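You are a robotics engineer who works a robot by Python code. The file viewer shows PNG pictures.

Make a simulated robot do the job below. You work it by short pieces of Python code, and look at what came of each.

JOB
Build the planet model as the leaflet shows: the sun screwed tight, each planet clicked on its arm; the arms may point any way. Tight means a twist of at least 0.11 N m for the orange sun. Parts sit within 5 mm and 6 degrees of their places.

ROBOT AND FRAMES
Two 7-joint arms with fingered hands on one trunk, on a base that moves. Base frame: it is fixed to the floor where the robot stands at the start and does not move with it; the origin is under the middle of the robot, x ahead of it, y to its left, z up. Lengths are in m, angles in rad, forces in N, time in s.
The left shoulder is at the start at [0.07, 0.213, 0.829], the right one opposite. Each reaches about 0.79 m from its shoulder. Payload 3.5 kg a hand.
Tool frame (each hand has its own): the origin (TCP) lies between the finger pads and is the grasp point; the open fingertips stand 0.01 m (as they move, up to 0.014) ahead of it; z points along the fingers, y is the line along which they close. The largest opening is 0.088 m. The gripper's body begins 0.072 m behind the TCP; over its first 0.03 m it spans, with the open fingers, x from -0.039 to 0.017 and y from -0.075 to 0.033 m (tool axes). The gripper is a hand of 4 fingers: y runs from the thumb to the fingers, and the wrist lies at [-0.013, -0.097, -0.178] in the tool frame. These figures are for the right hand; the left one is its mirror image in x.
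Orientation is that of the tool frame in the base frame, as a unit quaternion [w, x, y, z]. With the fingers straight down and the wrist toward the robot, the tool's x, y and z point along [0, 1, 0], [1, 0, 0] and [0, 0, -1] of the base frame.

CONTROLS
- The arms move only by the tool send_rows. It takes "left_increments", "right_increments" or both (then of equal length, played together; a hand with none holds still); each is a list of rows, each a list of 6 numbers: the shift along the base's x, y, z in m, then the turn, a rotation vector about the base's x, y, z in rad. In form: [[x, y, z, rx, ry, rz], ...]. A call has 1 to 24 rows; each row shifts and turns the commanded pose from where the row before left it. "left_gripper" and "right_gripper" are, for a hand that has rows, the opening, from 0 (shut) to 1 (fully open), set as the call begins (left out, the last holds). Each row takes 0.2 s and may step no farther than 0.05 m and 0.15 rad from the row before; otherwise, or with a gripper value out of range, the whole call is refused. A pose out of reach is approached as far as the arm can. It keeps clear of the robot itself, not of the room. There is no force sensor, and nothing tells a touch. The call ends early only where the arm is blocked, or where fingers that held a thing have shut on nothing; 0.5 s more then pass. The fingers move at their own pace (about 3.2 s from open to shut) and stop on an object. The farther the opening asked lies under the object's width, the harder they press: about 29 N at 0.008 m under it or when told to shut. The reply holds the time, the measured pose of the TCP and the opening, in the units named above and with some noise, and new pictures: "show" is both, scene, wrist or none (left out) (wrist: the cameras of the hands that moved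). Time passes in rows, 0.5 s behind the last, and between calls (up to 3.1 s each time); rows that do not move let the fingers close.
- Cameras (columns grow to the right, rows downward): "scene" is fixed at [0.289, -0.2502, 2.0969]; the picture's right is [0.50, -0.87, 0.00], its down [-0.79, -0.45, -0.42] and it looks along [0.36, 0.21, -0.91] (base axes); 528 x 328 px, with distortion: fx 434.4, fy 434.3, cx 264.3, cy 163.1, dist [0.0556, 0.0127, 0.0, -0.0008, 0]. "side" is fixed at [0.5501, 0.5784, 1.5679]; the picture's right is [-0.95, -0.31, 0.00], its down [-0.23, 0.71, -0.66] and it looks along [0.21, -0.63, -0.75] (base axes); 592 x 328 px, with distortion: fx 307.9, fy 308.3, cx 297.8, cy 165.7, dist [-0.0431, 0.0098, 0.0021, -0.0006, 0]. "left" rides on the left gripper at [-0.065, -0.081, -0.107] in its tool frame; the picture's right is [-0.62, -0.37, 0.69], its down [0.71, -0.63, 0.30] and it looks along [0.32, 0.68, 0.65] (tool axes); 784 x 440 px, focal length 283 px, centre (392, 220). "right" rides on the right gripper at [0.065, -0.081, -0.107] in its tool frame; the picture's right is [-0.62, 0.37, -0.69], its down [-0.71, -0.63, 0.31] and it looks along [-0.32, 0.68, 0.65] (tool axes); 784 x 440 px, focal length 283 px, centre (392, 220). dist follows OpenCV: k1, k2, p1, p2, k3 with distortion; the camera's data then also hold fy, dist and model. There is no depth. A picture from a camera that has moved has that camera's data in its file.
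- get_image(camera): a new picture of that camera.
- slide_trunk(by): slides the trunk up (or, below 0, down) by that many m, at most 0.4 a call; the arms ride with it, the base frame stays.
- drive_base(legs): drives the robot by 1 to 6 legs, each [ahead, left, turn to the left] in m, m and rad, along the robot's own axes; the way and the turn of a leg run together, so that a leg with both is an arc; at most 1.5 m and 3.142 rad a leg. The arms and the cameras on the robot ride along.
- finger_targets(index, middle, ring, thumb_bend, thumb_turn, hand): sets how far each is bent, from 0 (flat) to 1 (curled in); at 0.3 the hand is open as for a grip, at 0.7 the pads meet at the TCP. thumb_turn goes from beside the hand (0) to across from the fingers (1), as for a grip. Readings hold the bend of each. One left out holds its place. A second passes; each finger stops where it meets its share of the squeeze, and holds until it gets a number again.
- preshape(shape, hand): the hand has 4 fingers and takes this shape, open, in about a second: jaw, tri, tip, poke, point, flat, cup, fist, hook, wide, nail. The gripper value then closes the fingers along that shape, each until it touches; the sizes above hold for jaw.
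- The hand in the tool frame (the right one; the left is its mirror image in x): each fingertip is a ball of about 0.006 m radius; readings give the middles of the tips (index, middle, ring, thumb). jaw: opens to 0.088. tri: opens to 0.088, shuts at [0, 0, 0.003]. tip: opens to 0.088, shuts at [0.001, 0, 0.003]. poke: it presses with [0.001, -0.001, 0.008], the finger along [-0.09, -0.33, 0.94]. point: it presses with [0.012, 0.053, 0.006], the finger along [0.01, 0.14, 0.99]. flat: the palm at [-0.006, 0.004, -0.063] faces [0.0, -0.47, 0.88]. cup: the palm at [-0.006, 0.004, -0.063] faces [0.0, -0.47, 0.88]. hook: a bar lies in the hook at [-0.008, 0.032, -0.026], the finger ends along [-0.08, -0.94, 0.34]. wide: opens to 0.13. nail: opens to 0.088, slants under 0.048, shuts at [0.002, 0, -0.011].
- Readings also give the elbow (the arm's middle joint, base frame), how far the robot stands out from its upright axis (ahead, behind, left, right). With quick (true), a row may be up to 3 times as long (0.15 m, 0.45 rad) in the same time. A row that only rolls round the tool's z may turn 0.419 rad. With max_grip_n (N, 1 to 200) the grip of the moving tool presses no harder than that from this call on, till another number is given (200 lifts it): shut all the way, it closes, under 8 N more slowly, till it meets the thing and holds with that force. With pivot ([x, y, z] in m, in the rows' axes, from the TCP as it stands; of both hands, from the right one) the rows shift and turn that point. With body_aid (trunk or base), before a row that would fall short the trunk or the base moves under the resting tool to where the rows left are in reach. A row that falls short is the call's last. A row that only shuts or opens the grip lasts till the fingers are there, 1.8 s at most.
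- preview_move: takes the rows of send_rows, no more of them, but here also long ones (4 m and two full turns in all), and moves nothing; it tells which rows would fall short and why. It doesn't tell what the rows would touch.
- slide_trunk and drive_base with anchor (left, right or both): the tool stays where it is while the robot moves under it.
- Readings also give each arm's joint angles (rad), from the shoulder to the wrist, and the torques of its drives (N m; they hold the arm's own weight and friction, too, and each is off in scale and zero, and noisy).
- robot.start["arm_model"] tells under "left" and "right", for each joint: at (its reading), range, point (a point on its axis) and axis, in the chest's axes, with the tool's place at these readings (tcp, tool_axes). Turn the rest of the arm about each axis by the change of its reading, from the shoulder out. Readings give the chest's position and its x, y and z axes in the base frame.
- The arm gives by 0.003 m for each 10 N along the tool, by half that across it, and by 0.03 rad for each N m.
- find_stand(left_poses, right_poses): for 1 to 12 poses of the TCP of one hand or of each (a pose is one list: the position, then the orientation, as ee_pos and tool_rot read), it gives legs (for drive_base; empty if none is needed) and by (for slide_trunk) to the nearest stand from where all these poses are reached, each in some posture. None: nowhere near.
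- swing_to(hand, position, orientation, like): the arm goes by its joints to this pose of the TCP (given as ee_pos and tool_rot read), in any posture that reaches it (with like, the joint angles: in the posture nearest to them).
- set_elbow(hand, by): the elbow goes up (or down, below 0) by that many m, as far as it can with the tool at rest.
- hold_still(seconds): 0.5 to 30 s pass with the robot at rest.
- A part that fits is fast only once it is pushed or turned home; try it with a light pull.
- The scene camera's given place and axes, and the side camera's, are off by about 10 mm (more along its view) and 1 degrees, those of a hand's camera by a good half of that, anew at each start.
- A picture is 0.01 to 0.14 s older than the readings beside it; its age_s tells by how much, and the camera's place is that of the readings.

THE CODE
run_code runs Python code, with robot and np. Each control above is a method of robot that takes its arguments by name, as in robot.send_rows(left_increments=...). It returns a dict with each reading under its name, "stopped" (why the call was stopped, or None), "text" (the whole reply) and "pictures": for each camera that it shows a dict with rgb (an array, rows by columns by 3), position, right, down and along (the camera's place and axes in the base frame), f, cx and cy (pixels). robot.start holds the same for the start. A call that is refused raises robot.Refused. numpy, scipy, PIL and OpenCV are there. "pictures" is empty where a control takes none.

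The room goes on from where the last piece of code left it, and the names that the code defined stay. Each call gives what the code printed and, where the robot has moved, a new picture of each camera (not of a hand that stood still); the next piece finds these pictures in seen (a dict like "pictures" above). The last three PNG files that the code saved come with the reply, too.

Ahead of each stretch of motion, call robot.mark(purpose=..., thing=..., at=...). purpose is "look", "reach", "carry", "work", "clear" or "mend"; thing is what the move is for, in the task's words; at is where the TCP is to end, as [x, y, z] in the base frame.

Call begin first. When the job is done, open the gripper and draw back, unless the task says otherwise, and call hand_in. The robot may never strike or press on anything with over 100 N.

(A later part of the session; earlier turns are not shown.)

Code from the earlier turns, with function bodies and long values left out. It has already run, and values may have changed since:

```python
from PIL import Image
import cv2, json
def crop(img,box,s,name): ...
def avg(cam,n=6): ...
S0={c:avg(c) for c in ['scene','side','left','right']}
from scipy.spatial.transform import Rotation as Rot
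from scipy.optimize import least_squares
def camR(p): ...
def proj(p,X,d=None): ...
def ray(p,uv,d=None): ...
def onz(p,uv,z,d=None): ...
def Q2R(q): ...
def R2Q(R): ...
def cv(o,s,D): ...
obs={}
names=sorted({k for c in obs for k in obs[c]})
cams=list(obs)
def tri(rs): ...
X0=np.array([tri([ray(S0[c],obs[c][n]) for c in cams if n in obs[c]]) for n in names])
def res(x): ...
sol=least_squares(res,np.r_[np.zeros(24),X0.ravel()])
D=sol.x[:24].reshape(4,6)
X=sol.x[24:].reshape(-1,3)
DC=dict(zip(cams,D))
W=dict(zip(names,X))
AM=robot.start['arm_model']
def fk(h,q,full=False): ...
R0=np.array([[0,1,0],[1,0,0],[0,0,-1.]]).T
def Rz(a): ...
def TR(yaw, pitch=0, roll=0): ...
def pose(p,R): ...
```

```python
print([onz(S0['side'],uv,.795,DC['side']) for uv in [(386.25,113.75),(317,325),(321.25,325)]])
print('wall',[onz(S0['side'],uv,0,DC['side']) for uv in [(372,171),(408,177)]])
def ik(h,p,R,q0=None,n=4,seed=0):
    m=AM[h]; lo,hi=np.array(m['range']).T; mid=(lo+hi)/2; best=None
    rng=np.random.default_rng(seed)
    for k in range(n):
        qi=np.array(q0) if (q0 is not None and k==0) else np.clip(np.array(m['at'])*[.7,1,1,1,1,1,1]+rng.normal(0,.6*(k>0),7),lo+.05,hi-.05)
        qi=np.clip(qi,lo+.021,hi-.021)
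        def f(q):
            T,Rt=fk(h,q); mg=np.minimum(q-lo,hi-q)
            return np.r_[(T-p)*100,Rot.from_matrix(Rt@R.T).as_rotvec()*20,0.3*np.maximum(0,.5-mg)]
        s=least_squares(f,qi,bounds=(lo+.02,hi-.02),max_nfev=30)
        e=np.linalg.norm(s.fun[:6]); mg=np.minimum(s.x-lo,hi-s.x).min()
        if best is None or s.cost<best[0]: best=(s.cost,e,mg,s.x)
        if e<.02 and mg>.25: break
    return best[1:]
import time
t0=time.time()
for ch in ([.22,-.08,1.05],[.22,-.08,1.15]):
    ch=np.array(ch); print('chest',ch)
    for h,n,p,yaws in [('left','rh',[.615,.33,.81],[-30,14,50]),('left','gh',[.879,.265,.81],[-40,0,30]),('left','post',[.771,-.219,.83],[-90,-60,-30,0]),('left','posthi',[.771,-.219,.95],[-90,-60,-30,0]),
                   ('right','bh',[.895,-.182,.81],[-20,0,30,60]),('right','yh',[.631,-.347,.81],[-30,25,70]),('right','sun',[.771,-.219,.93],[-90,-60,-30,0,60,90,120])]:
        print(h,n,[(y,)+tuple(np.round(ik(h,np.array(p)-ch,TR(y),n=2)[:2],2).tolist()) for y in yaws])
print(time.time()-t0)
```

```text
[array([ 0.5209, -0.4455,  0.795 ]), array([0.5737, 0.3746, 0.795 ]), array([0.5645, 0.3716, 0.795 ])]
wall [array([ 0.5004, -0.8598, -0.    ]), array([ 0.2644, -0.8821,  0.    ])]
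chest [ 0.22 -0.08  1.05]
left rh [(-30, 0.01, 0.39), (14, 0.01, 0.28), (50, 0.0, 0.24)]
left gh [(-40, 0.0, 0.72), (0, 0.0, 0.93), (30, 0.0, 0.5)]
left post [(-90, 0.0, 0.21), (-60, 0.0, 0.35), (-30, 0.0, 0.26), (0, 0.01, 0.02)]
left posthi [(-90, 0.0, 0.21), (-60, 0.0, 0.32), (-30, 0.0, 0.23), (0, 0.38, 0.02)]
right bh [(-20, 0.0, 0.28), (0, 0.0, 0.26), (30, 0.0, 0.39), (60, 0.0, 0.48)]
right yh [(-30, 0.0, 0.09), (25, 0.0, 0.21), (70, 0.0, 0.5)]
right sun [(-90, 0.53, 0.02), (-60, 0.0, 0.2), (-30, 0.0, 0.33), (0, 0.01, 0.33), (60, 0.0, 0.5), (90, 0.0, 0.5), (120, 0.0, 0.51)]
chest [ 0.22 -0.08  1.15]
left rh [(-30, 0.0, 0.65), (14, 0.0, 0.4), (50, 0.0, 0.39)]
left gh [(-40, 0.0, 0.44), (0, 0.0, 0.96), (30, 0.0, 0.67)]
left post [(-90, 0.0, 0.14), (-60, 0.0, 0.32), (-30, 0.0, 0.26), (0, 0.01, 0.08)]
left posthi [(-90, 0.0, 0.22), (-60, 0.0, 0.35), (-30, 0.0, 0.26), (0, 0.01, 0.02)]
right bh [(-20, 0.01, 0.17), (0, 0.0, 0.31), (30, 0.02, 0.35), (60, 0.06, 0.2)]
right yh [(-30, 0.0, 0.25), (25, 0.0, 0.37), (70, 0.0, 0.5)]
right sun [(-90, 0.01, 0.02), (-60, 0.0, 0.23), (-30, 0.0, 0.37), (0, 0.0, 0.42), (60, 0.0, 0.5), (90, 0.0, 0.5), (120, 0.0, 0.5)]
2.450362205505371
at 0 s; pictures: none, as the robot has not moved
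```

```python
ST=dict(robot.start)
def upd(r,show=True):
    ST.update({k:v for k,v in r.items() if k!='pictures'})
    if show:
        print('t',r.get('t'),'stopped',r['stopped'])
        for h in ('left','right'):
            if h+'_ee_pos' in r:
                e=Rot.from_matrix(Q2R(r[h+'_tool_rot'])@R0.T).as_euler('ZYX',degrees=True)
                print(h,r[h+'_ee_pos'],e.round(1),'open',r.get(h+'_opening'),'q',r.get(h+'_joint angles'))
    return r
robot.mark(purpose='reach',thing='red arm',at=[0.674,0.134,1.107])
r=upd(robot.slide_trunk(by=0.27,anchor='both'))
if r['stopped'] is None:
    r=upd(robot.drive_base(legs=[[0.21,-0.09,0]]))
print(r['text'])
```

```text
t 4.4 stopped None
left [0.4647, 0.2249, 1.1043] [-0.2  0.1 -0.1] open 0.0877 q [2.813, 0.749, 0.897, 2.011, 1.175, -0.284, -0.4]
right [0.4877, -0.2961, 1.0936] [0.  0.2 0. ] open 0.0877 q [2.796, -0.304, -0.81, 1.915, -0.867, -0.342, 0.051]
t 7.5 stopped None
left [0.6772, 0.1336, 1.1054] [-0.2  0.2  0.1] open 0.0877 q [2.812, 0.749, 0.897, 2.011, 1.173, -0.283, -0.4]
right [0.6995, -0.3873, 1.0937] [-0.2  0.2  0.1] open 0.0877 q [2.852, -0.251, -0.716, 1.929, -0.754, -0.368, 0.012]
t: 7.5
left_ee_pos: [0.6772, 0.1336, 1.1054]
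left_tool_rot: [-0.002, 0.708, 0.706, -0.001]
left_opening: 0.0877
left_shape: jaw
left_bend: [0.3, 0.3, 0.3, 0.3, 0.97]
left_fingertips: [[-0.0052, 0.0493, 0.0018], [0.0094, 0.0509, 0.0032], [0.0233, 0.0495, 0.0], [0.0004, -0.05, 0.0013]]
left_joint angles: [2.812, 0.749, 0.897, 2.011, 1.173, -0.283, -0.4]
left_joint torques: [9.03, -4.41, 4.69, -4.22, -0.31, 0.32, 0.08]
left_elbow: [0.3706, 0.3069, 1.3121]
right_ee_pos: [0.6995, -0.3873, 1.0937]
right_tool_rot: [-0.002, 0.708, 0.706, -0.001]
right_opening: 0.0877
right_shape: jaw
right_bend: [0.3, 0.3, 0.3, 0.3, 0.97]
right_fingertips: [[0.0051, 0.0492, 0.0018], [-0.0093, 0.0498, 0.0031], [-0.0234, 0.0499, 0.0002], [0.0004, -0.0502, 0.0012]]
right_joint angles: [2.852, -0.251, -0.716, 1.929, -0.754, -0.368, 0.012]
right_joint torques: [12.23, -0.86, -1.7, -6.13, -0.08, 0.57, -0.03]
right_elbow: [0.3836, -0.2471, 1.3705]
trunk travel left (down, up): [-0.662, 0.178]
robot x, y, heading: [0.2072, -0.0908, -0.008]
stands out: [0.554, 0.265, 0.472, 0.35]
chest position: [0.2151, -0.0895, 1.0989]
chest axes: [[1.0, -0.0029, -0.0035], [0.0029, 1.0, -0.0001], [0.0035, 0.0001, 1.0]]
at 7 s; pictures: scene, right, left, side
```

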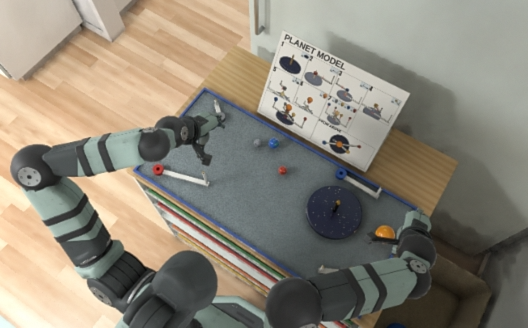

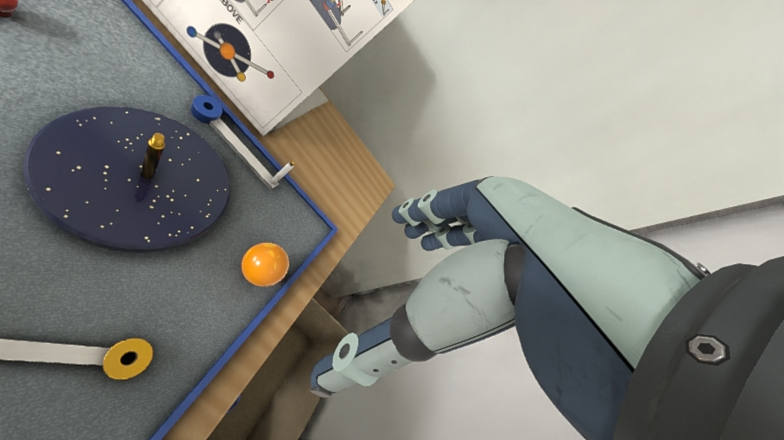

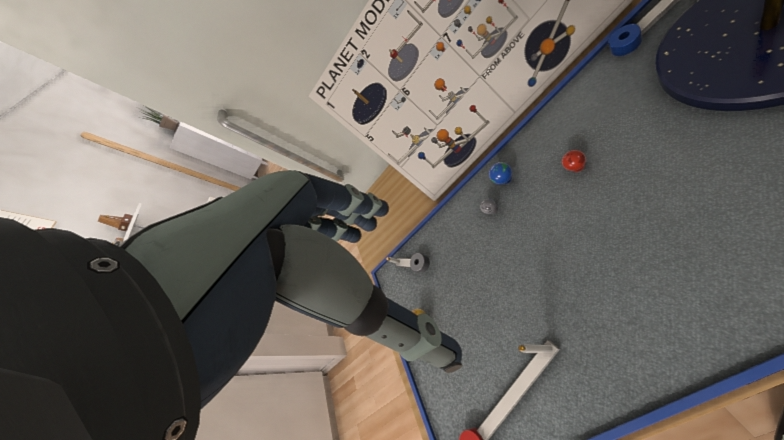

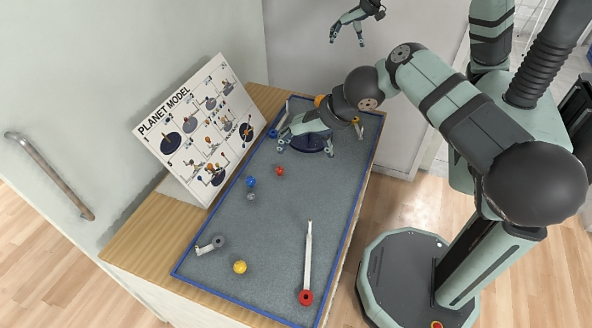

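```python
def avg(cam,n=6):
    ps=[robot.get_image(camera=cam)['pictures'][cam] for i in range(n)]
    p=dict(ps[-1]); p['rgb']=np.clip(np.mean([q['rgb'].astype(np.float32) for q in ps],0)+.5,0,255).astype(np.uint8)
    for k in ('position','right','down','along'): p[k]=np.mean([q[k] for q in ps],0)
    p['sd']=np.std([q['position'] for q in ps],0); p['cam']=cam
    return p
S1={c:avg(c) for c in ['left','right']}
for c in S1:
    p=S1[c]; print(p['position'],p['sd'])
    Rt=Q2R(ST[c+'_tool_rot']); print(Rt.T@(p['position']-ST[c+'_ee_pos']),(Rt.T@camR(p)).T)
    p=S0[c]; Rt=Q2R(robot.start[c+'_tool_rot']); print(Rt.T@(p['position']-robot.start[c+'_ee_pos']),(Rt.T@camR(p)).T)
crop(S1['right']['rgb'],(0,0,360,400),3,'a.png')
crop(S1['left']['rgb'],(300,0,600,220),4.5,'b.png')
crop(S1['left']['rgb'],(360,0,784,440),3,'c.png')
```

```text
[0.5959 0.0672 1.2136] [0. 0. 0.]
[-0.0665 -0.0816 -0.1079] [[-0.6201 -0.3665  0.6937]
 [ 0.714  -0.6301  0.3053]
 [ 0.3251  0.6846  0.6524]]
[-0.0663 -0.0807 -0.1056] [[-0.6203 -0.368   0.6927]
 [ 0.7139 -0.6307  0.3042]
 [ 0.3249  0.6832  0.6539]]
[ 0.6198 -0.3205  1.2025] [0. 0. 0.]
[ 0.0667 -0.0803 -0.1084] [[-0.6202  0.3678 -0.6929]
 [-0.7143 -0.6299  0.305 ]
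 [-0.3243  0.6841  0.6534]]
[ 0.0669 -0.0822 -0.1048] [[-0.6199  0.3671 -0.6935]
 [-0.7147 -0.6291  0.3059]
 [-0.324   0.6852  0.6523]]
at 7 s; pictures: a.png, b.png, c.png
```

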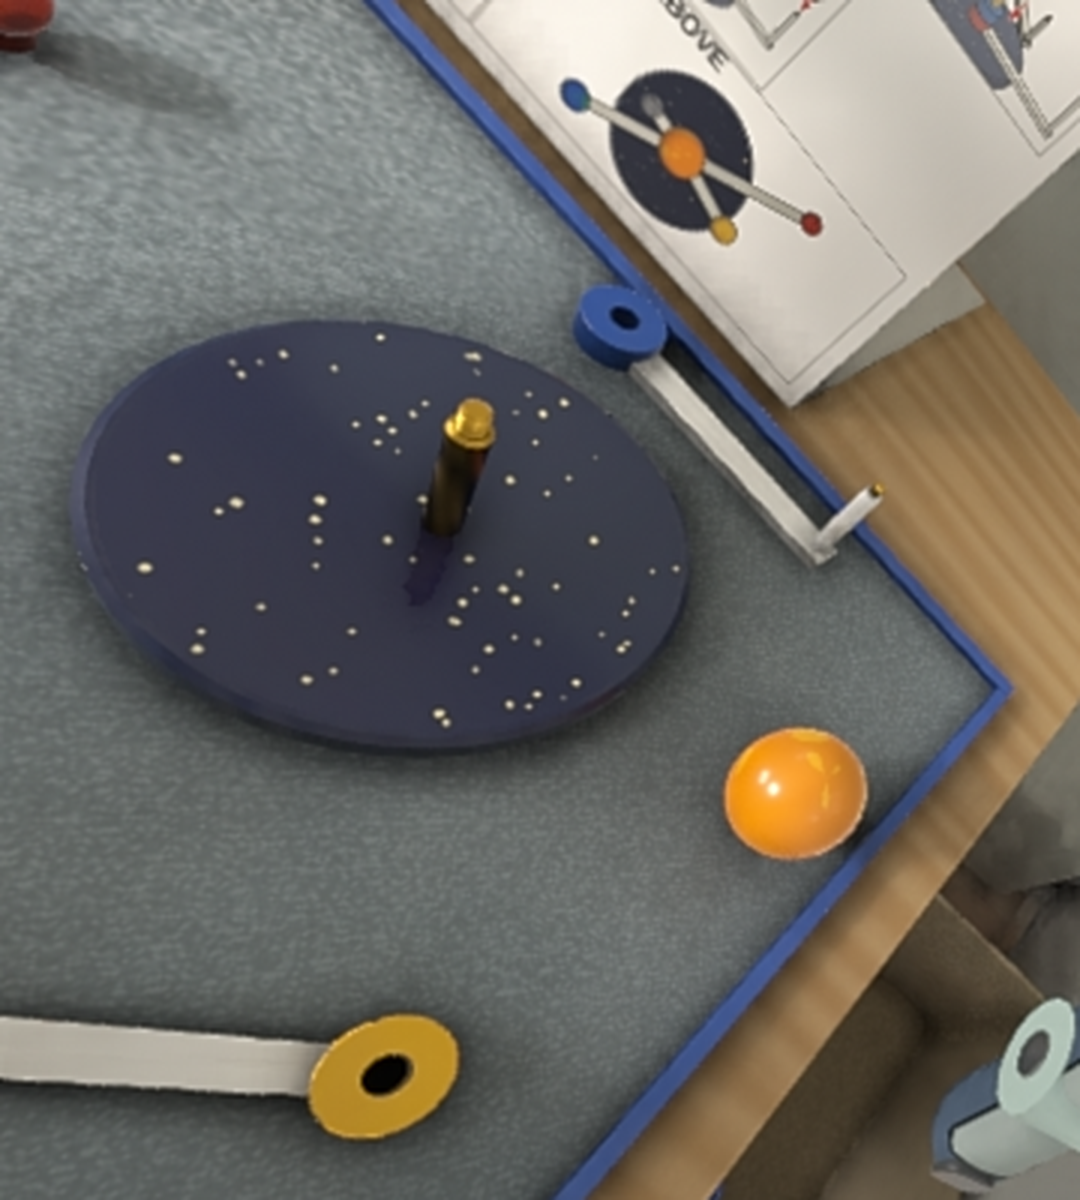

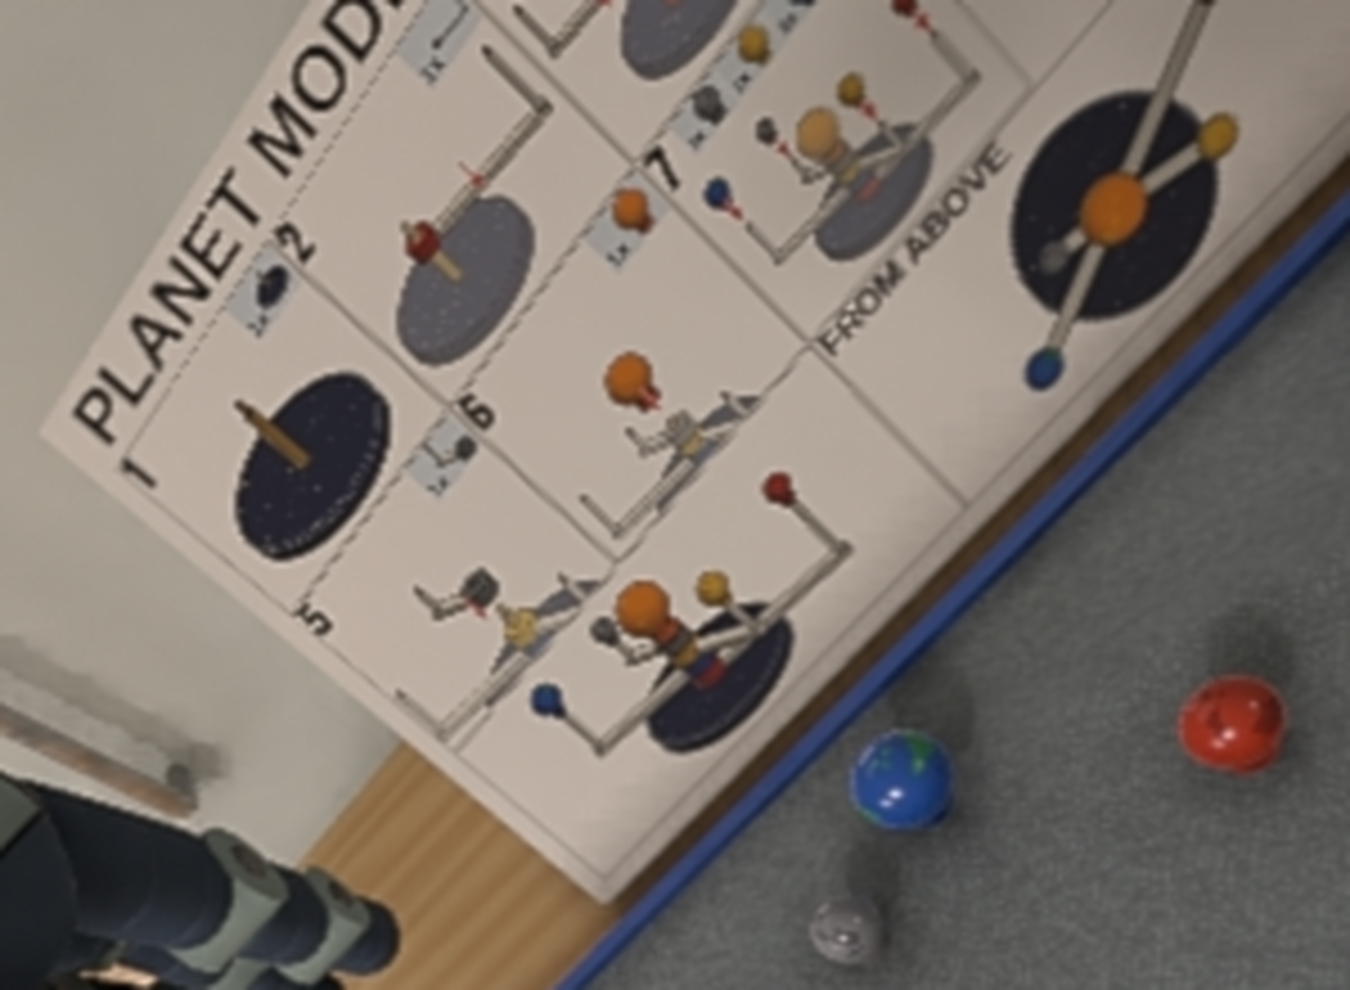

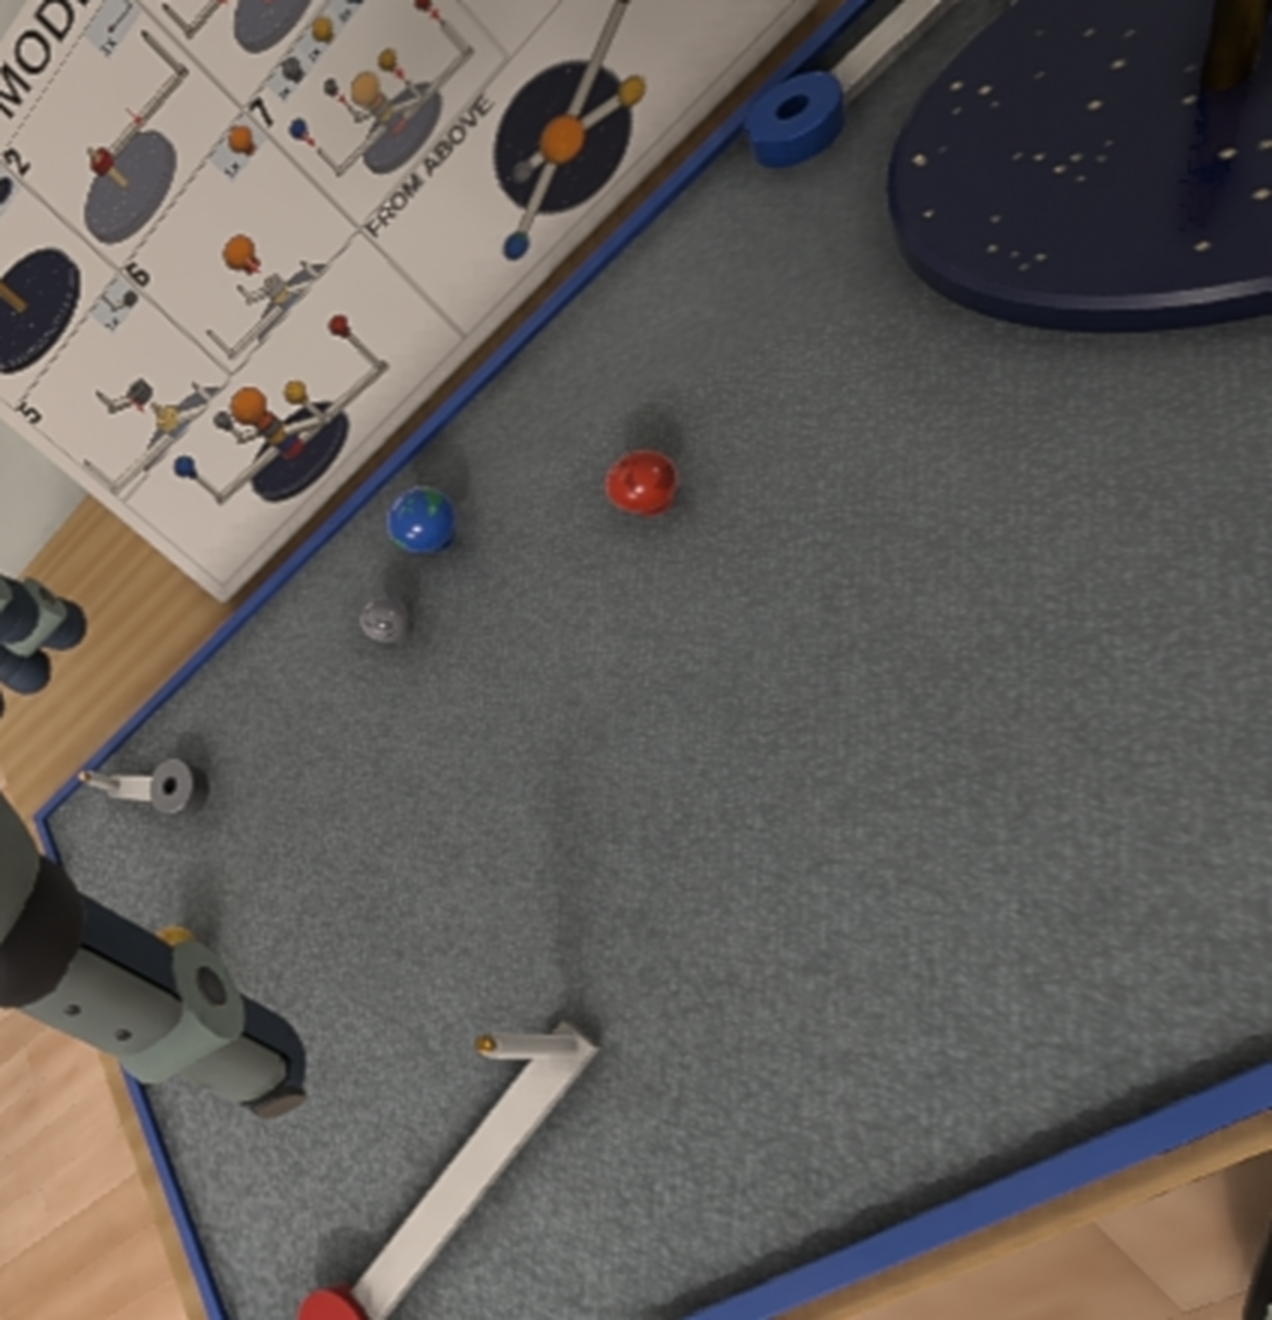

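```python
V=[]  # views
def addview(p,cam,o): 
    p['cam']=cam; V.append(dict(p=p,cam=cam,o=dict(o))); return len(V)-1
for c in cams: addview(S0[c],c,obs[c])
addview(S1['right'],'right',cv((0,0),3,dict(bh=(624,318),post=(476,412),bpin=(878,490),sun=(797,793),yh=(387,1075),c_fr=(1012,688),lf_r=(790,408),lsun=(682,153),lblue=(574,95))))
addview(S1['left'],'left',cv((360,0),3,dict(bh=(792,107),rp=(641,482),bp=(421,520),gp=(382,621),gh=(170,786),gpin=(83,776),rpin=(484,1045),c_fl=(37,819),lf_l=(224,603),lsun=(563,139),lblue=(516,246),lsun2=(248,405))))
def blob(p,uv,rad=2.2,it=4,sign=1):
    g=p['rgb'].astype(float)[:,:,:2].sum(2)*sign; uv=np.array(uv,float)
    for i in range(it):
        x0,y0=int(uv[0])-4,int(uv[1])-4
        if x0<0 or y0<0 or x0+9>g.shape[1] or y0+9>g.shape[0]: return None
        w=g[y0:y0+9,x0:x0+9]; yy,xx=np.mgrid[y0:y0+9,x0:x0+9]+.5
        m=np.hypot(xx-uv[0],yy-uv[1])<rad; w=np.clip(w-np.median(w)-10,0,None)*m
        if w.max()<40: return None
        uv=np.array([(w*xx).sum(),(w*yy).sum()])/w.sum()
    return uv
stars=[(175,458),(145,567),(236,502),(380,337),(283,354),(334,368),(198,649),(307,679),(594,540),(510,480),(387,540),(576,682),(261,607),(469,559)]
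for i,s in enumerate(stars):
    uv=blob(S1['right'],np.array(s)/3); V[4]['o'][f's{i}']=uv; W[f's{i}']=onz(S1['right'],uv,.815,DC['right'])
def addstars(vi,tol=2.5):
    v=V[vi]; n=0
    for i in range(len(stars)):
        u=proj(v['p'],W[f's{i}'],dd(v['p'])); b=blob(v['p'],u,rad=2.6)
        if b is not None and np.linalg.norm(b-u)<tol: v['o'][f's{i}']=b; n+=1
    return n
def dd(p): return DC[p['cam']]+p.get('dv',0)
CAMS=['right','left','side','scene']
def BA(verbose=True,extra=None):
    cnt={}
    for v in V:
        for n in v['o']: cnt[n]=cnt.get(n,0)+1
    nm=[n for n in cnt if cnt[n]>1]; ix={n:i for i,n in enumerate(nm)}
    for n in nm:
        if n not in W: W[n]=tri([ray(v['p'],v['o'][n],DC[v['cam']]) for v in V if n in v['o']])
    nv=len(V); pre=[]
    for v in V:
        ns=[n for n in v['o'] if n in ix]; pre.append((ns,[ix[n] for n in ns],np.array([v['o'][n] for n in ns]),np.array([.2 if n[0]=='s' and n[1:].isdigit() else .7 if n[:2] in('c_','lf') else .35 for n in ns])))
    def res(x,rep=False):
        D=x[:24].reshape(4,6); E=x[24:24+6*nv].reshape(-1,6); X=x[24+6*nv:].reshape(-1,3); r=[]
        for k,v in enumerate(V):
            ns,ii,uv,sg=pre[k]
            if len(ns):
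                e=proj(v['p'],X[ii],D[CAMS.index(v['cam'])]+E[k])-uv; r.append((e/sg[:,None]).ravel())
                if rep: print(k,v['cam'],'rms %.2f'%np.sqrt((e**2).mean()),(E[k]*1000).round(1),{n:x_.round(1).tolist() for n,x_ in zip(ns,e) if np.abs(x_).max()>.9})
            s=np.array([.0005]*3+[.001]*3)*(3 if k<2 else 1)
            r.append(E[k]/s)
        for i,c in enumerate(CAMS): r.append(D[i]/(np.array([.006,.006,.012,.01,.01,.01])*(1 if i>1 else .55)))
        if extra: r.append(extra(lambda n:X[ix[n]],dict(zip(CAMS,D))))
        return np.concatenate(r)
    x0=np.r_[np.concatenate([DC[c] for c in CAMS]),np.concatenate([v['p'].get('dv',np.zeros(6)) for v in V]),np.concatenate([W[n] for n in nm])]
    s=least_squares(res,x0,loss='soft_l1',f_scale=2.5,x_scale=.001); x=s.x
    for i,c in enumerate(CAMS): DC[c]=x[6*i:6*i+6]
    for k,v in enumerate(V): v['p']['dv']=x[24+6*k:30+6*k]
    for n in nm: W[n]=x[24+6*nv:].reshape(-1,3)[ix[n]]
    if verbose:
        res(x,True); print({c:(DC[c]*1000).round(1) for c in CAMS})
BA(False)
for i,s in enumerate(stars): W[f's{i}']=onz(S1['right'],V[4]['o'][f's{i}'],.815,dd(S1['right']))
print(addstars(0),addstars(5))
BA()
for n in W: print(n,W[n])
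```

```text
3 0
0 right rms 0.22 [ 0.9 -0.2 -0.7  0.4  1.4  1.3] {}
1 left rms 0.14 [-0.6  0.2 -0.7 -1.  -3.3 -0.2] {}
2 side rms 0.16 [-0. -0.  0.  0.  0.  0.] {}
3 scene rms 0.20 [ 0. -0.  0.  0. -0. -0.] {}
4 right rms 0.18 [-0.1  0.   0.1 -0.1  0.1  0.1] {}
5 left rms 0.19 [ 0.1  0.   0.   0.   0.2 -0.1] {}
{'right': array([ 1. ,  0.1,  0. , -0.6,  8.7,  7.1]), 'left': array([ 0.8,  2.5, -7.9, -2.9, -4.7, -5.2]), 'side': array([-4. , -0. ,  9.2,  4.6,  1. ,  0.8]), 'scene': array([ 2.3, -4.1,  7.8,  0.5, -2.6, -2.1])}
bh [ 0.8943 -0.1814  0.8238]
bp [0.8774 0.0543 0.8301]
bpin [ 0.8866 -0.3094  0.8786]
c_fl [0.9526 0.3773 0.8103]
c_fr [ 0.9119 -0.4354  0.8113]
c_nr [ 0.5308 -0.4161  0.8116]
gh [0.8787 0.2641 0.8225]
gp [0.8537 0.1051 0.825 ]
gpin [0.9164 0.3039 0.843 ]
lblue [ 0.9652 -0.0853  0.8234]
lf_l [0.9691 0.1721 0.7997]
lf_r [ 0.9444 -0.2467  0.804 ]
lsun [ 0.9738 -0.1329  0.8423]
lsun2 [1.0002 0.0679 0.8682]
post [ 0.7707 -0.2185  0.9054]
postb [ 0.7709 -0.2189  0.8243]
rh [0.6154 0.3295 0.824 ]
rp [ 0.8086 -0.0169  0.8254]
rpin [0.6544 0.172  0.8983]
sun [ 0.77  -0.379  0.846]
yh [ 0.6303 -0.3464  0.8232]
yp [0.791  0.313  0.8295]
ypin [ 0.5922 -0.2644  0.8637]
s0 [ 0.7346 -0.1616  0.815 ]
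s1 [ 0.7043 -0.1869  0.815 ]
s2 [ 0.7354 -0.1811  0.815 ]
s3 [ 0.8131 -0.1497  0.815 ]
s4 [ 0.7838 -0.1437  0.815 ]
s5 [ 0.7921 -0.1539  0.815 ]
s6 [ 0.6947 -0.2143  0.815 ]
s7 [ 0.7054 -0.2382  0.815 ]
s8 [ 0.8047 -0.2523  0.8233]
s9 [ 0.8045 -0.2151  0.815 ]
s10 [ 0.7565 -0.2129  0.815 ]
s11 [ 0.756  -0.2913  0.8242]
s12 [ 0.7147 -0.2124  0.815 ]
s13 [ 0.7668 -0.2342  0.8231]
at 7 s; pictures: none, as the robot has not moved
```

```python
for v in (V[0],V[5]): v['o']={k:x for k,x in v['o'].items() if not(k[0]=='s' and k[1:].isdigit())}
for i,s in enumerate(stars): W[f's{i}']=onz(S1['right'],V[4]['o'][f's{i}'],.8235,dd(S1['right']))
print(addstars(0,1.5),addstars(5,2.5)); BA()
print({n:W[n] for n in W if n[0]=='s' or n in('post','rh','yh','bh','gh')})
from PIL import ImageDraw
def circ(c,r,n=72,R=np.eye(3)):
    a=np.linspace(0,2*np.pi,n+1); return np.array(c)+r*(np.c_[np.cos(a),np.sin(a),0*a]@R.T)
def cpose(p):
    d=dd(p); R=camR(p); return np.array(p['position'])+R@d[:3],R@Rot.from_rotvec(d[3:]).as_matrix()
def sph(p,c,r,n=72):
    t,_=cpose(p); v=np.array(c)-t; L=np.linalg.norm(v); v/=L; a=np.cross(v,[0,0,1.]); a/=np.linalg.norm(a); b=np.cross(v,a)
    return circ(np.array(c)-v*r*r/L,r*np.sqrt(1-r*r/L/L),n,np.c_[a,b,v])
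def over(p,box,s,name,curves=(),gain=1):
    im=Image.fromarray(np.clip(p['rgb']*float(gain),0,255).astype(np.uint8)).crop(box); im=im.resize((int(im.width*s),int(im.height*s)),Image.BICUBIC); d=ImageDraw.Draw(im)
    for c in curves:
        u=(proj(p,np.atleast_2d(c),dd(p))-box[:2])*s
        if len(u)==1: x,y=u[0]; d.line([x-6,y,x+6,y],fill=(0,255,0)); d.line([x,y-6,x,y+6],fill=(0,255,0))
        else: d.line([tuple(x) for x in u],fill=(0,255,0))
    im.save(name)
def tips(h,st=None):
    st=st or ST; return np.array(st[h+'_ee_pos'])+np.array(st[h+'_fingertips'])@Q2R(st[h+'_tool_rot']).T
over(S1['right'],(295,180,495,410),5,'a.png',[sph(S1['right'],t,.006) for t in tips('right')])
over(S1['left'],(289,180,489,410),5,'b.png',[sph(S1['left'],t,.006) for t in tips('left')],1.5)
for h in('left','right'):
    for st in (robot.start,ST):
        T,Rt=fk(h,st[h+'_joint angles']); A=np.array(st['chest axes']).T; print(h,A@T+st['chest position'],st[h+'_ee_pos'])
```

```text
13 5
0 right rms 0.17 [ 1.  -0.3 -1.   0.2  1.1  1.6] {}
1 left rms 0.14 [-0.6  0.2 -0.6 -1.2 -3.3 -0. ] {}
2 side rms 0.16 [-0. -0.  0.  0. -0.  0.] {}
3 scene rms 0.20 [ 0. -0.  0.  0. -0. -0.] {}
4 right rms 0.13 [-0.1  0.   0.1 -0.1  0.1  0. ] {}
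5 left rms 0.16 [ 0.1  0.   0.   0.1  0.2 -0.1] {}
{'right': array([ 0.9, -0.1,  0.6, -1. ,  9.4,  6.7]), 'left': array([ 0.9,  2.6, -8.3, -2.3, -5.2, -4.8]), 'side': array([-3.2, -0.1,  9.5,  4.6, -0. ,  1.1]), 'scene': array([ 2.6, -4.6,  7.2,  0.2, -2.7, -2.3])}
{'bh': array([ 0.8946, -0.1819,  0.8236]), 'gh': array([0.8788, 0.264 , 0.8228]), 'post': array([ 0.7711, -0.2188,  0.9051]), 'rh': array([0.6154, 0.3294, 0.8244]), 'sun': array([ 0.7705, -0.3794,  0.8457]), 'yh': array([ 0.6309, -0.3468,  0.8227]), 's0': array([ 0.7326, -0.1656,  0.823 ]), 's1': array([ 0.7029, -0.1905,  0.8232]), 's2': array([ 0.7334, -0.1846,  0.8227]), 's3': array([ 0.8093, -0.154 ,  0.8231]), 's4': array([ 0.7807, -0.1481,  0.823 ]), 's5': array([ 0.7887, -0.1581,  0.8231]), 's6': array([ 0.6938, -0.217 ,  0.8226]), 's7': array([ 0.7042, -0.2405,  0.8227]), 's8': array([ 0.8053, -0.2526,  0.8229]), 's9': array([ 0.8008, -0.218 ,  0.8233]), 's10': array([ 0.7542, -0.2157,  0.8228]), 's11': array([ 0.7566, -0.2917,  0.8238]), 's12': array([ 0.7133, -0.2152,  0.8227]), 's13': array([ 0.7673, -0.2346,  0.8227])}
left [0.4602 0.225  1.1076] [0.4643, 0.2239, 1.1073]
left [0.6753 0.1339 1.1063] [0.6772, 0.1336, 1.1054]
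right [ 0.484  -0.2955  1.0959] [0.489, -0.2964, 1.0955]
right [ 0.6979 -0.3868  1.095 ] [0.6995, -0.3873, 1.0937]
at 7 s; pictures: a.png, b.png
```

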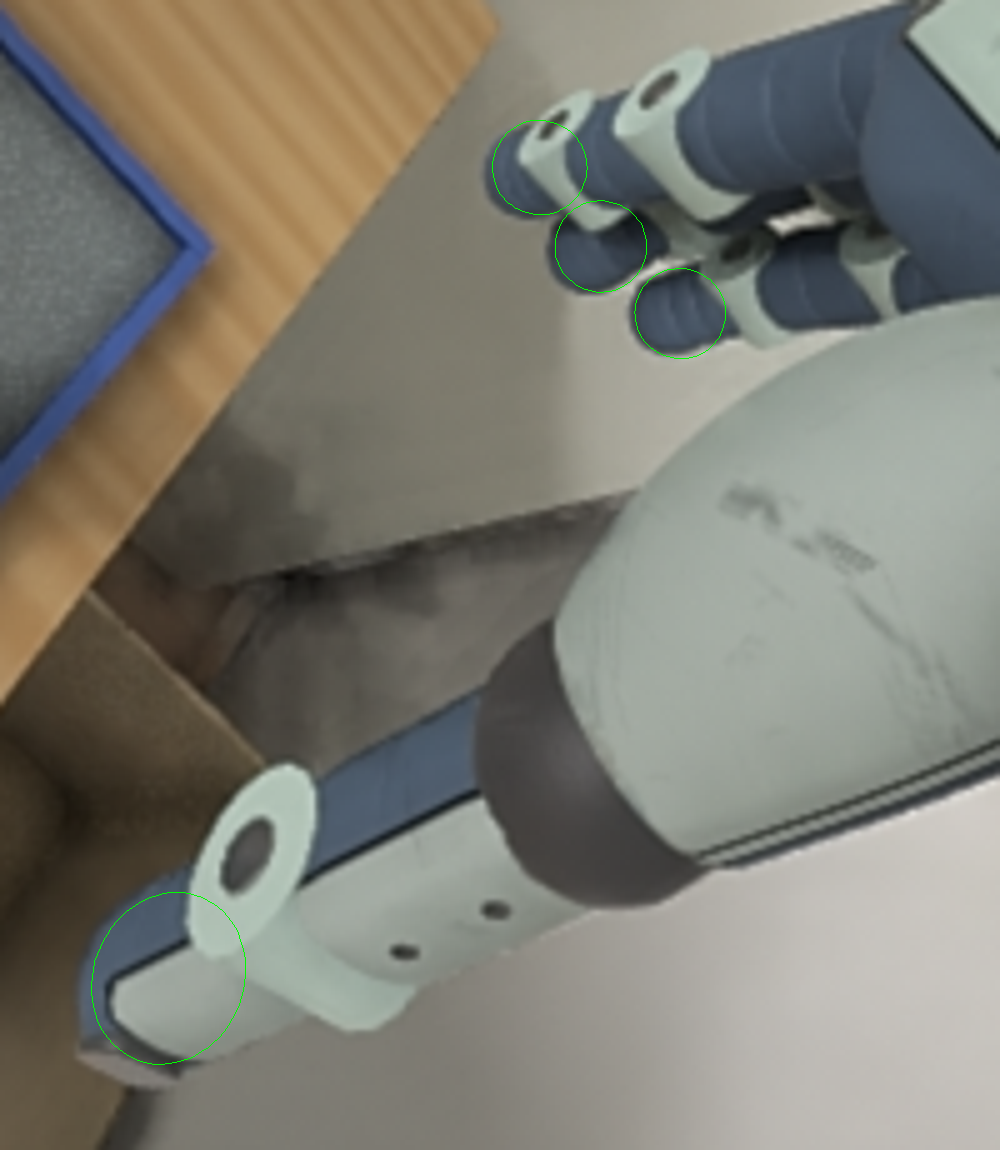

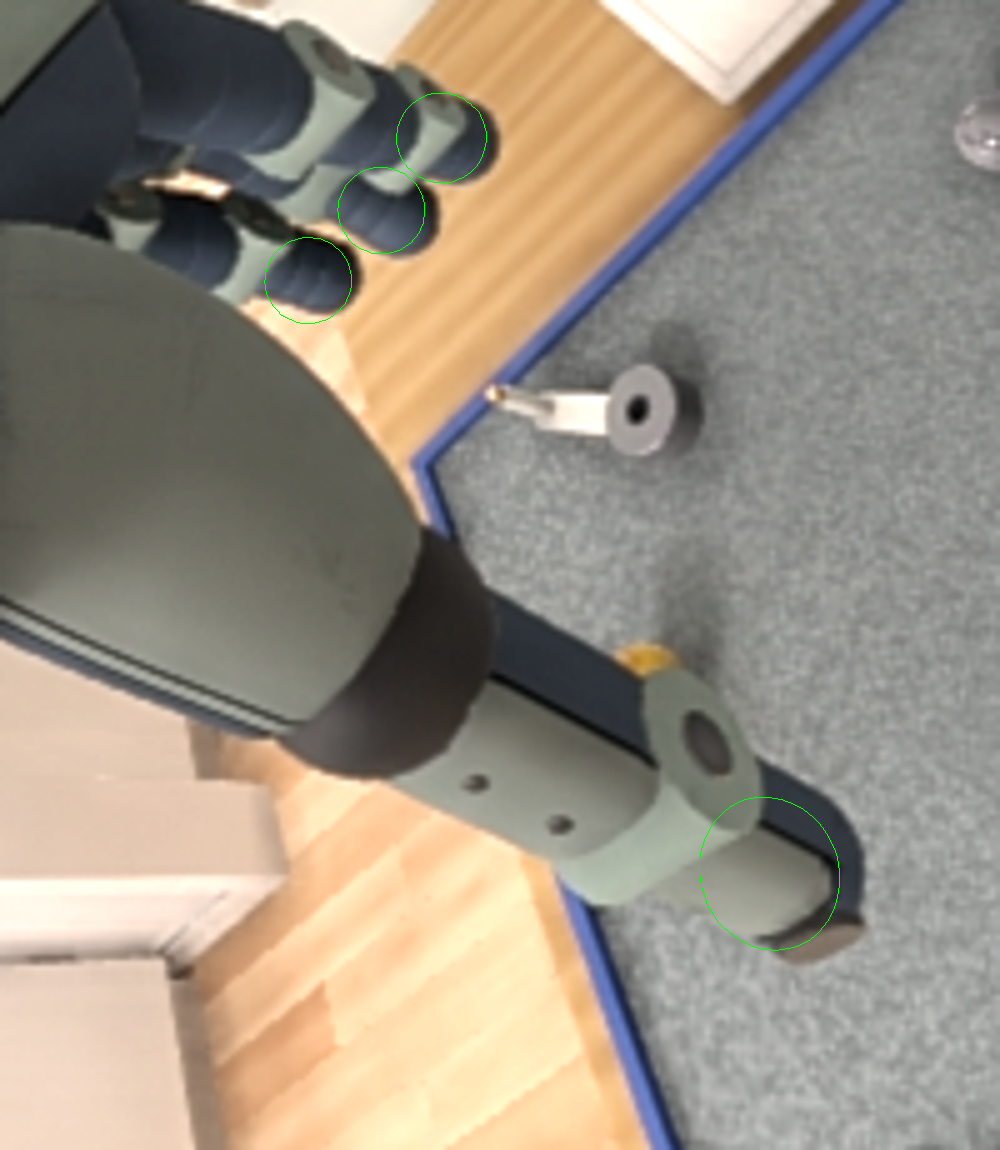

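```python
VV={}
def vview(p,target,span,name=None,size=500,curves=(),gain=1):
    t,R=cpose(p); a=np.array(target,float)-t; L=np.linalg.norm(a); a/=L
    rr=np.cross(a,[0,0,1.]); rr/=np.linalg.norm(rr); dn=np.cross(a,rr); Rv=np.c_[rr,dn,a]; f=size*L/span
    yy,xx=np.mgrid[:size,:size]+.5
    X=t+np.stack([(xx-size/2)/f,(yy-size/2)/f,np.ones_like(xx)],-1).reshape(-1,3)@Rv.T
    uv=(proj(p,X,dd(p))-.5).reshape(size,size,2).astype(np.float32)
    im=Image.fromarray(np.clip(cv2.remap(p['rgb'],uv[...,0],uv[...,1],cv2.INTER_CUBIC)*float(gain),0,255).astype(np.uint8))
    q=dict(position=t,right=rr,down=dn,along=a,f=f,cx=size/2,cy=size/2,src=p); d=ImageDraw.Draw(im)
    for c in curves:
        u=proj(q,np.atleast_2d(c))
        if len(u)==1: x,y=u[0]; d.line([x-5,y,x+5,y],fill=(0,255,0)); d.line([x,y-5,x,y+5],fill=(0,255,0))
        else: d.line([tuple(x) for x in u],fill=(0,255,0))
    q['im']=im
    if name: im.save(name)
    return q
def v2uv(q,xy):
    t,v=ray(q,xy); return proj(q['src'],t+v*.3,dd(q['src']))
def sheet(qs,name,cols=2):
    s=qs[0]['im'].width; im=Image.new('RGB',(s*min(cols,len(qs)),s*((len(qs)+cols-1)//cols)))
    for i,q in enumerate(qs): im.paste(q['im'],(s*(i%cols),s*(i//cols)))
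    im.save(name); VV[name]=qs
def hubc(c,h=.018,r=.0165,R=np.eye(3)): return [circ(c,r,R=R),circ(c,.005,R=R),circ(np.array(c)-R[:,2]*h,r,R=R)]
sheet([vview(S0['left'],W['rh'],.08,curves=hubc(W['rh']),gain=1.3),vview(S0['left'],W['rpin']-[0,0,.045],.12,gain=1.3),vview(S1['left'],W['bh'],.08,curves=hubc(W['bh']),gain=1.7),vview(S0['right'],W['yh'],.08,curves=hubc(W['yh']))],'a.png')
sheet([vview(S0['right'],W['post']-[0,0,.04],.11),vview(S1['right'],W['post']-[0,0,.03],.07),vview(S0['right'],W['sun'],.1,curves=[sph(S0['right'],W['sun'],.027)]),vview(S0['right'],W['rp'],.07,curves=[sph(S0['right'],W['rp'],.0135)])],'b.png')
```

```text
at 7 s; pictures: a.png, b.png
```

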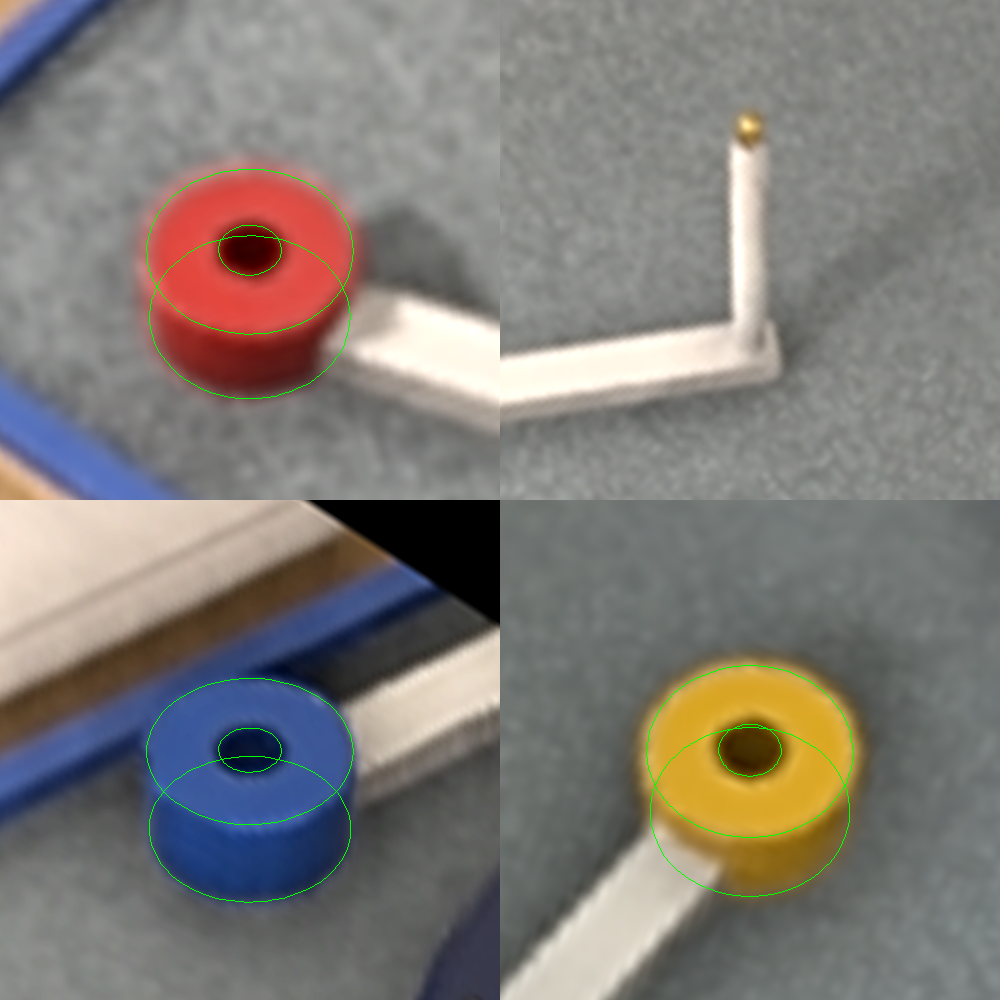

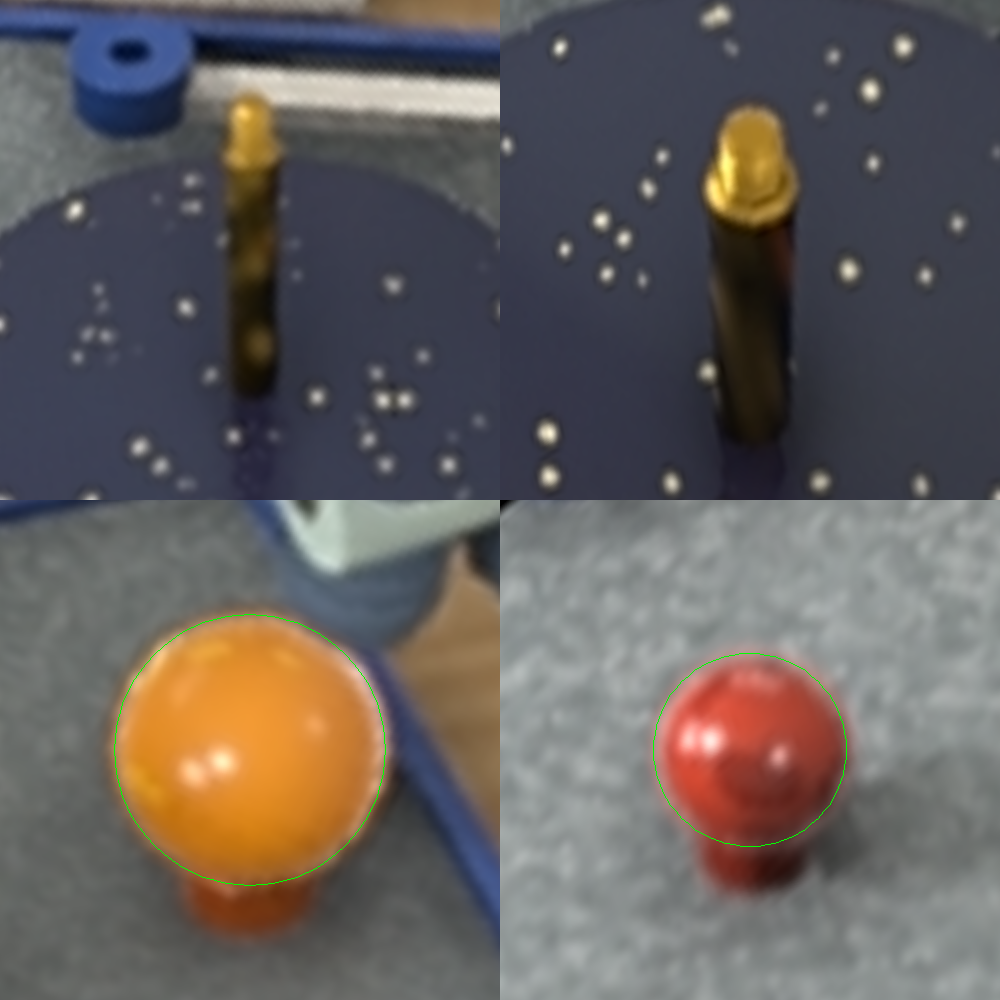

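```python
CMD={h:[np.array(ST[h+'_ee_pos']),Q2R(ST[h+'_tool_rot'])] for h in('left','right')}
def path(h,wps,v=.04,w=.13,n=None,ease=True,start=None):
    p,R=start or CMD[h]; P=[np.array(p)]; Rs=[R]
    for a,b in wps: P.append(np.array(a,float)); Rs.append(Rs[-1] if b is None else b)
    rv=[Rot.from_matrix(Rs[i+1]@Rs[i].T).as_rotvec() for i in range(len(wps))]
    c=np.array([max(np.linalg.norm(P[i+1]-P[i])/v,np.linalg.norm(rv[i])/w,1e-6) for i in range(len(wps))]); C=np.r_[0,np.cumsum(c)]
    N=n or max(1,int(np.ceil(C[-1]+(1 if ease and C[-1]>1.5 else 0))))
    wt=np.ones(N)
    if ease and N>2: wt[0]=wt[-1]=.5
    s=np.cumsum(wt)/wt.sum()*C[-1]; rows=[]; pp,Rp=P[0],Rs[0]
    for x in s:
        i=min(np.searchsorted(C,x-1e-9)-1,len(c)-1); i=max(i,0); f=(x-C[i])/c[i]
        pn=P[i]+f*(P[i+1]-P[i]); Rn=Rot.from_rotvec(rv[i]*f).as_matrix()@Rs[i]
        rows.append(np.r_[pn-pp,Rot.from_matrix(Rn@Rp.T).as_rotvec()].tolist()); pp,Rp=pn,Rn
    return rows
def send(left=None,right=None,lg=None,rg=None,quiet=False,**kw):
    n=max(len(left or []),len(right or [])); a={}
    for h,rows,g in(('left',left,lg),('right',right,rg)):
        if rows:
            a[h+'_increments']=rows+[[0.]*6]*(n-len(rows))
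            if g is not None: a[h+'_gripper']=float(g)
    r=robot.send_rows(**a,**kw); upd(r,False)
    for h,rows in(('left',left),('right',right)):
        if rows:
            for x in rows: CMD[h]=[CMD[h][0]+x[:3],Rot.from_rotvec(x[3:]).as_matrix()@CMD[h][1]]
            if not quiet: print(h,'t',r['t'],r[h+'_ee_pos'],'err mm',((r[h+'_ee_pos']-CMD[h][0])*1000).round(1),'deg',np.degrees(Rot.from_matrix(Q2R(r[h+'_tool_rot'])@CMD[h][1].T).as_rotvec()).round(2),'open',r[h+'_opening'],'q',r[h+'_joint angles'],'tq',r[h+'_joint torques'])
    if r['stopped']: print('STOPPED',r['stopped']); print(r['text'])
    return r
Z=[[0.]*6]
def G(w): return w/.088
robot.mark(purpose='reach',thing='red arm',at=[.615,.329,.824])
r=upd(robot.preshape(shape='tri',hand='left')); print(r['left_fingertips'],r['left_bend'])
Rr=TR(58)
rows=path('left',[([.62,.31,.96],TR(50)),(W['rh']*[1,1,0]+[0,0,.875]-Rr@[.002,0,0],Rr)])
pv=robot.preview_move(left_increments=rows); print(len(rows),pv['text'])
```

```text
t 8.4 stopped None
left [0.6755, 0.133, 1.1052] [-0.2  0.2 -0. ] open 0.0862 q [2.813, 0.749, 0.897, 2.012, 1.173, -0.283, -0.398]
right [0.6986, -0.387, 1.0946] [-0.2  0.2 -0. ] open 0.0877 q [2.852, -0.251, -0.716, 1.93, -0.754, -0.367, 0.01]
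[[-0.0065, 0.0493, 0.0018], [0.0068, 0.0498, 0.0036], [0.0208, -0.006, -0.0441], [0.0004, -0.05, 0.0013]] [0.31, 0.3, 0.93, 0.3, 0.97]
10 every row is in reach
left fingertips at the last pose, as now bent (base frame): [[0.647, 0.365, 0.874], [0.635, 0.374, 0.873], [0.594, 0.334, 0.92], [0.588, 0.285, 0.875]]
at 8 s; pictures: scene, side
```

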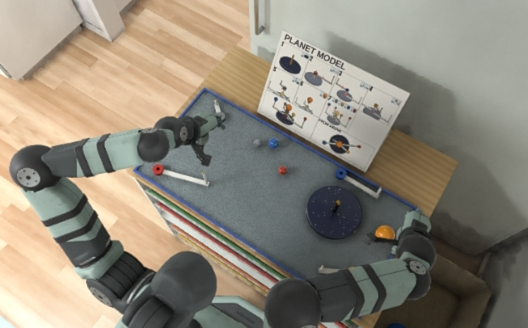

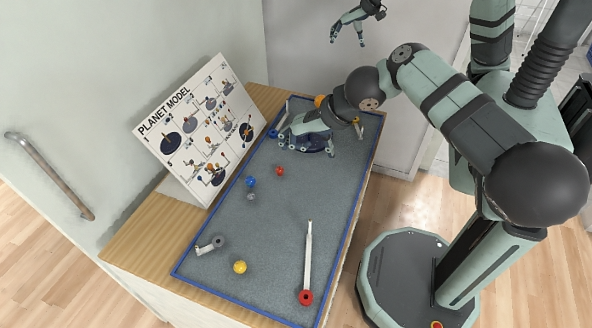

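```python
LOG={'left':[],'right':[]}
def logcam(h,p):
    Rt=Q2R(ST[h+'_tool_rot']); LOG[h].append(np.r_[Rt.T@(p['position']-ST[h+'_ee_pos']),Rot.from_matrix(Rt.T@camR(p)).as_rotvec()])
def look(h,n=5):
    p=avg(h,n)
    if h in LOG: logcam(h,p)
    return p
for h in LOG:
    p=look(h,1); print(h,p['position'],S1[h]['position'],p['along'],S1[h]['along'],LOG[h][-1])
CMD['left'][0]=np.array([.6764,.1333,1.1053]); CMD['right'][0]=np.array([.699,-.3871,1.0942])
rows=path('left',[([.62,.31,.96],TR(50)),(W['rh']*[1,1,0]+[0,0,.865],Rr)])
r=send(left=rows,lg=G(.056)); print(r['left_fingertips'],r['chest position'])
L=look('left'); print(LOG['left'][-1])
sheet([vview(L,W['rh'],.07,curves=hubc(W['rh'],.017,.017),gain=1.3,size=800)],'a.png')
```

```text
left [0.5939 0.069  1.2142] [0.5959 0.0672 1.2136] [ 0.6847  0.3219 -0.6538] [ 0.6828  0.3241 -0.6549] [-0.0642 -0.0817 -0.1088 -0.7862 -0.766  -2.2405]
right [ 0.6168 -0.3194  1.202 ] [ 0.6198 -0.3205  1.2025] [ 0.6819 -0.3264 -0.6545] [ 0.6804 -0.3253 -0.6568] [ 0.0674 -0.0823 -0.1072 -0.7862  0.7649  2.2419]
left t 11.8 [0.6145, 0.3287, 0.8677] err mm [-0.9 -0.7  2.7] deg [ 0.03  0.11 -0.05] open 0.0563 q [2.555, 0.888, 0.262, 2.231, 1.196, 0.387, 0.496] tq [9.34, -7.41, 4.14, -1.88, 0.47, 0.29, 0.08]
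[[-0.0071, 0.0338, 0.003], [0.0062, 0.034, 0.004], [0.0208, -0.0068, -0.0469], [-0.0004, -0.0344, 0.0016]] [0.2135, -0.089, 1.0994]
[-0.065  -0.082  -0.105  -0.7859 -0.7665 -2.2425]
at 12 s; pictures: scene, left, side, a.png
```

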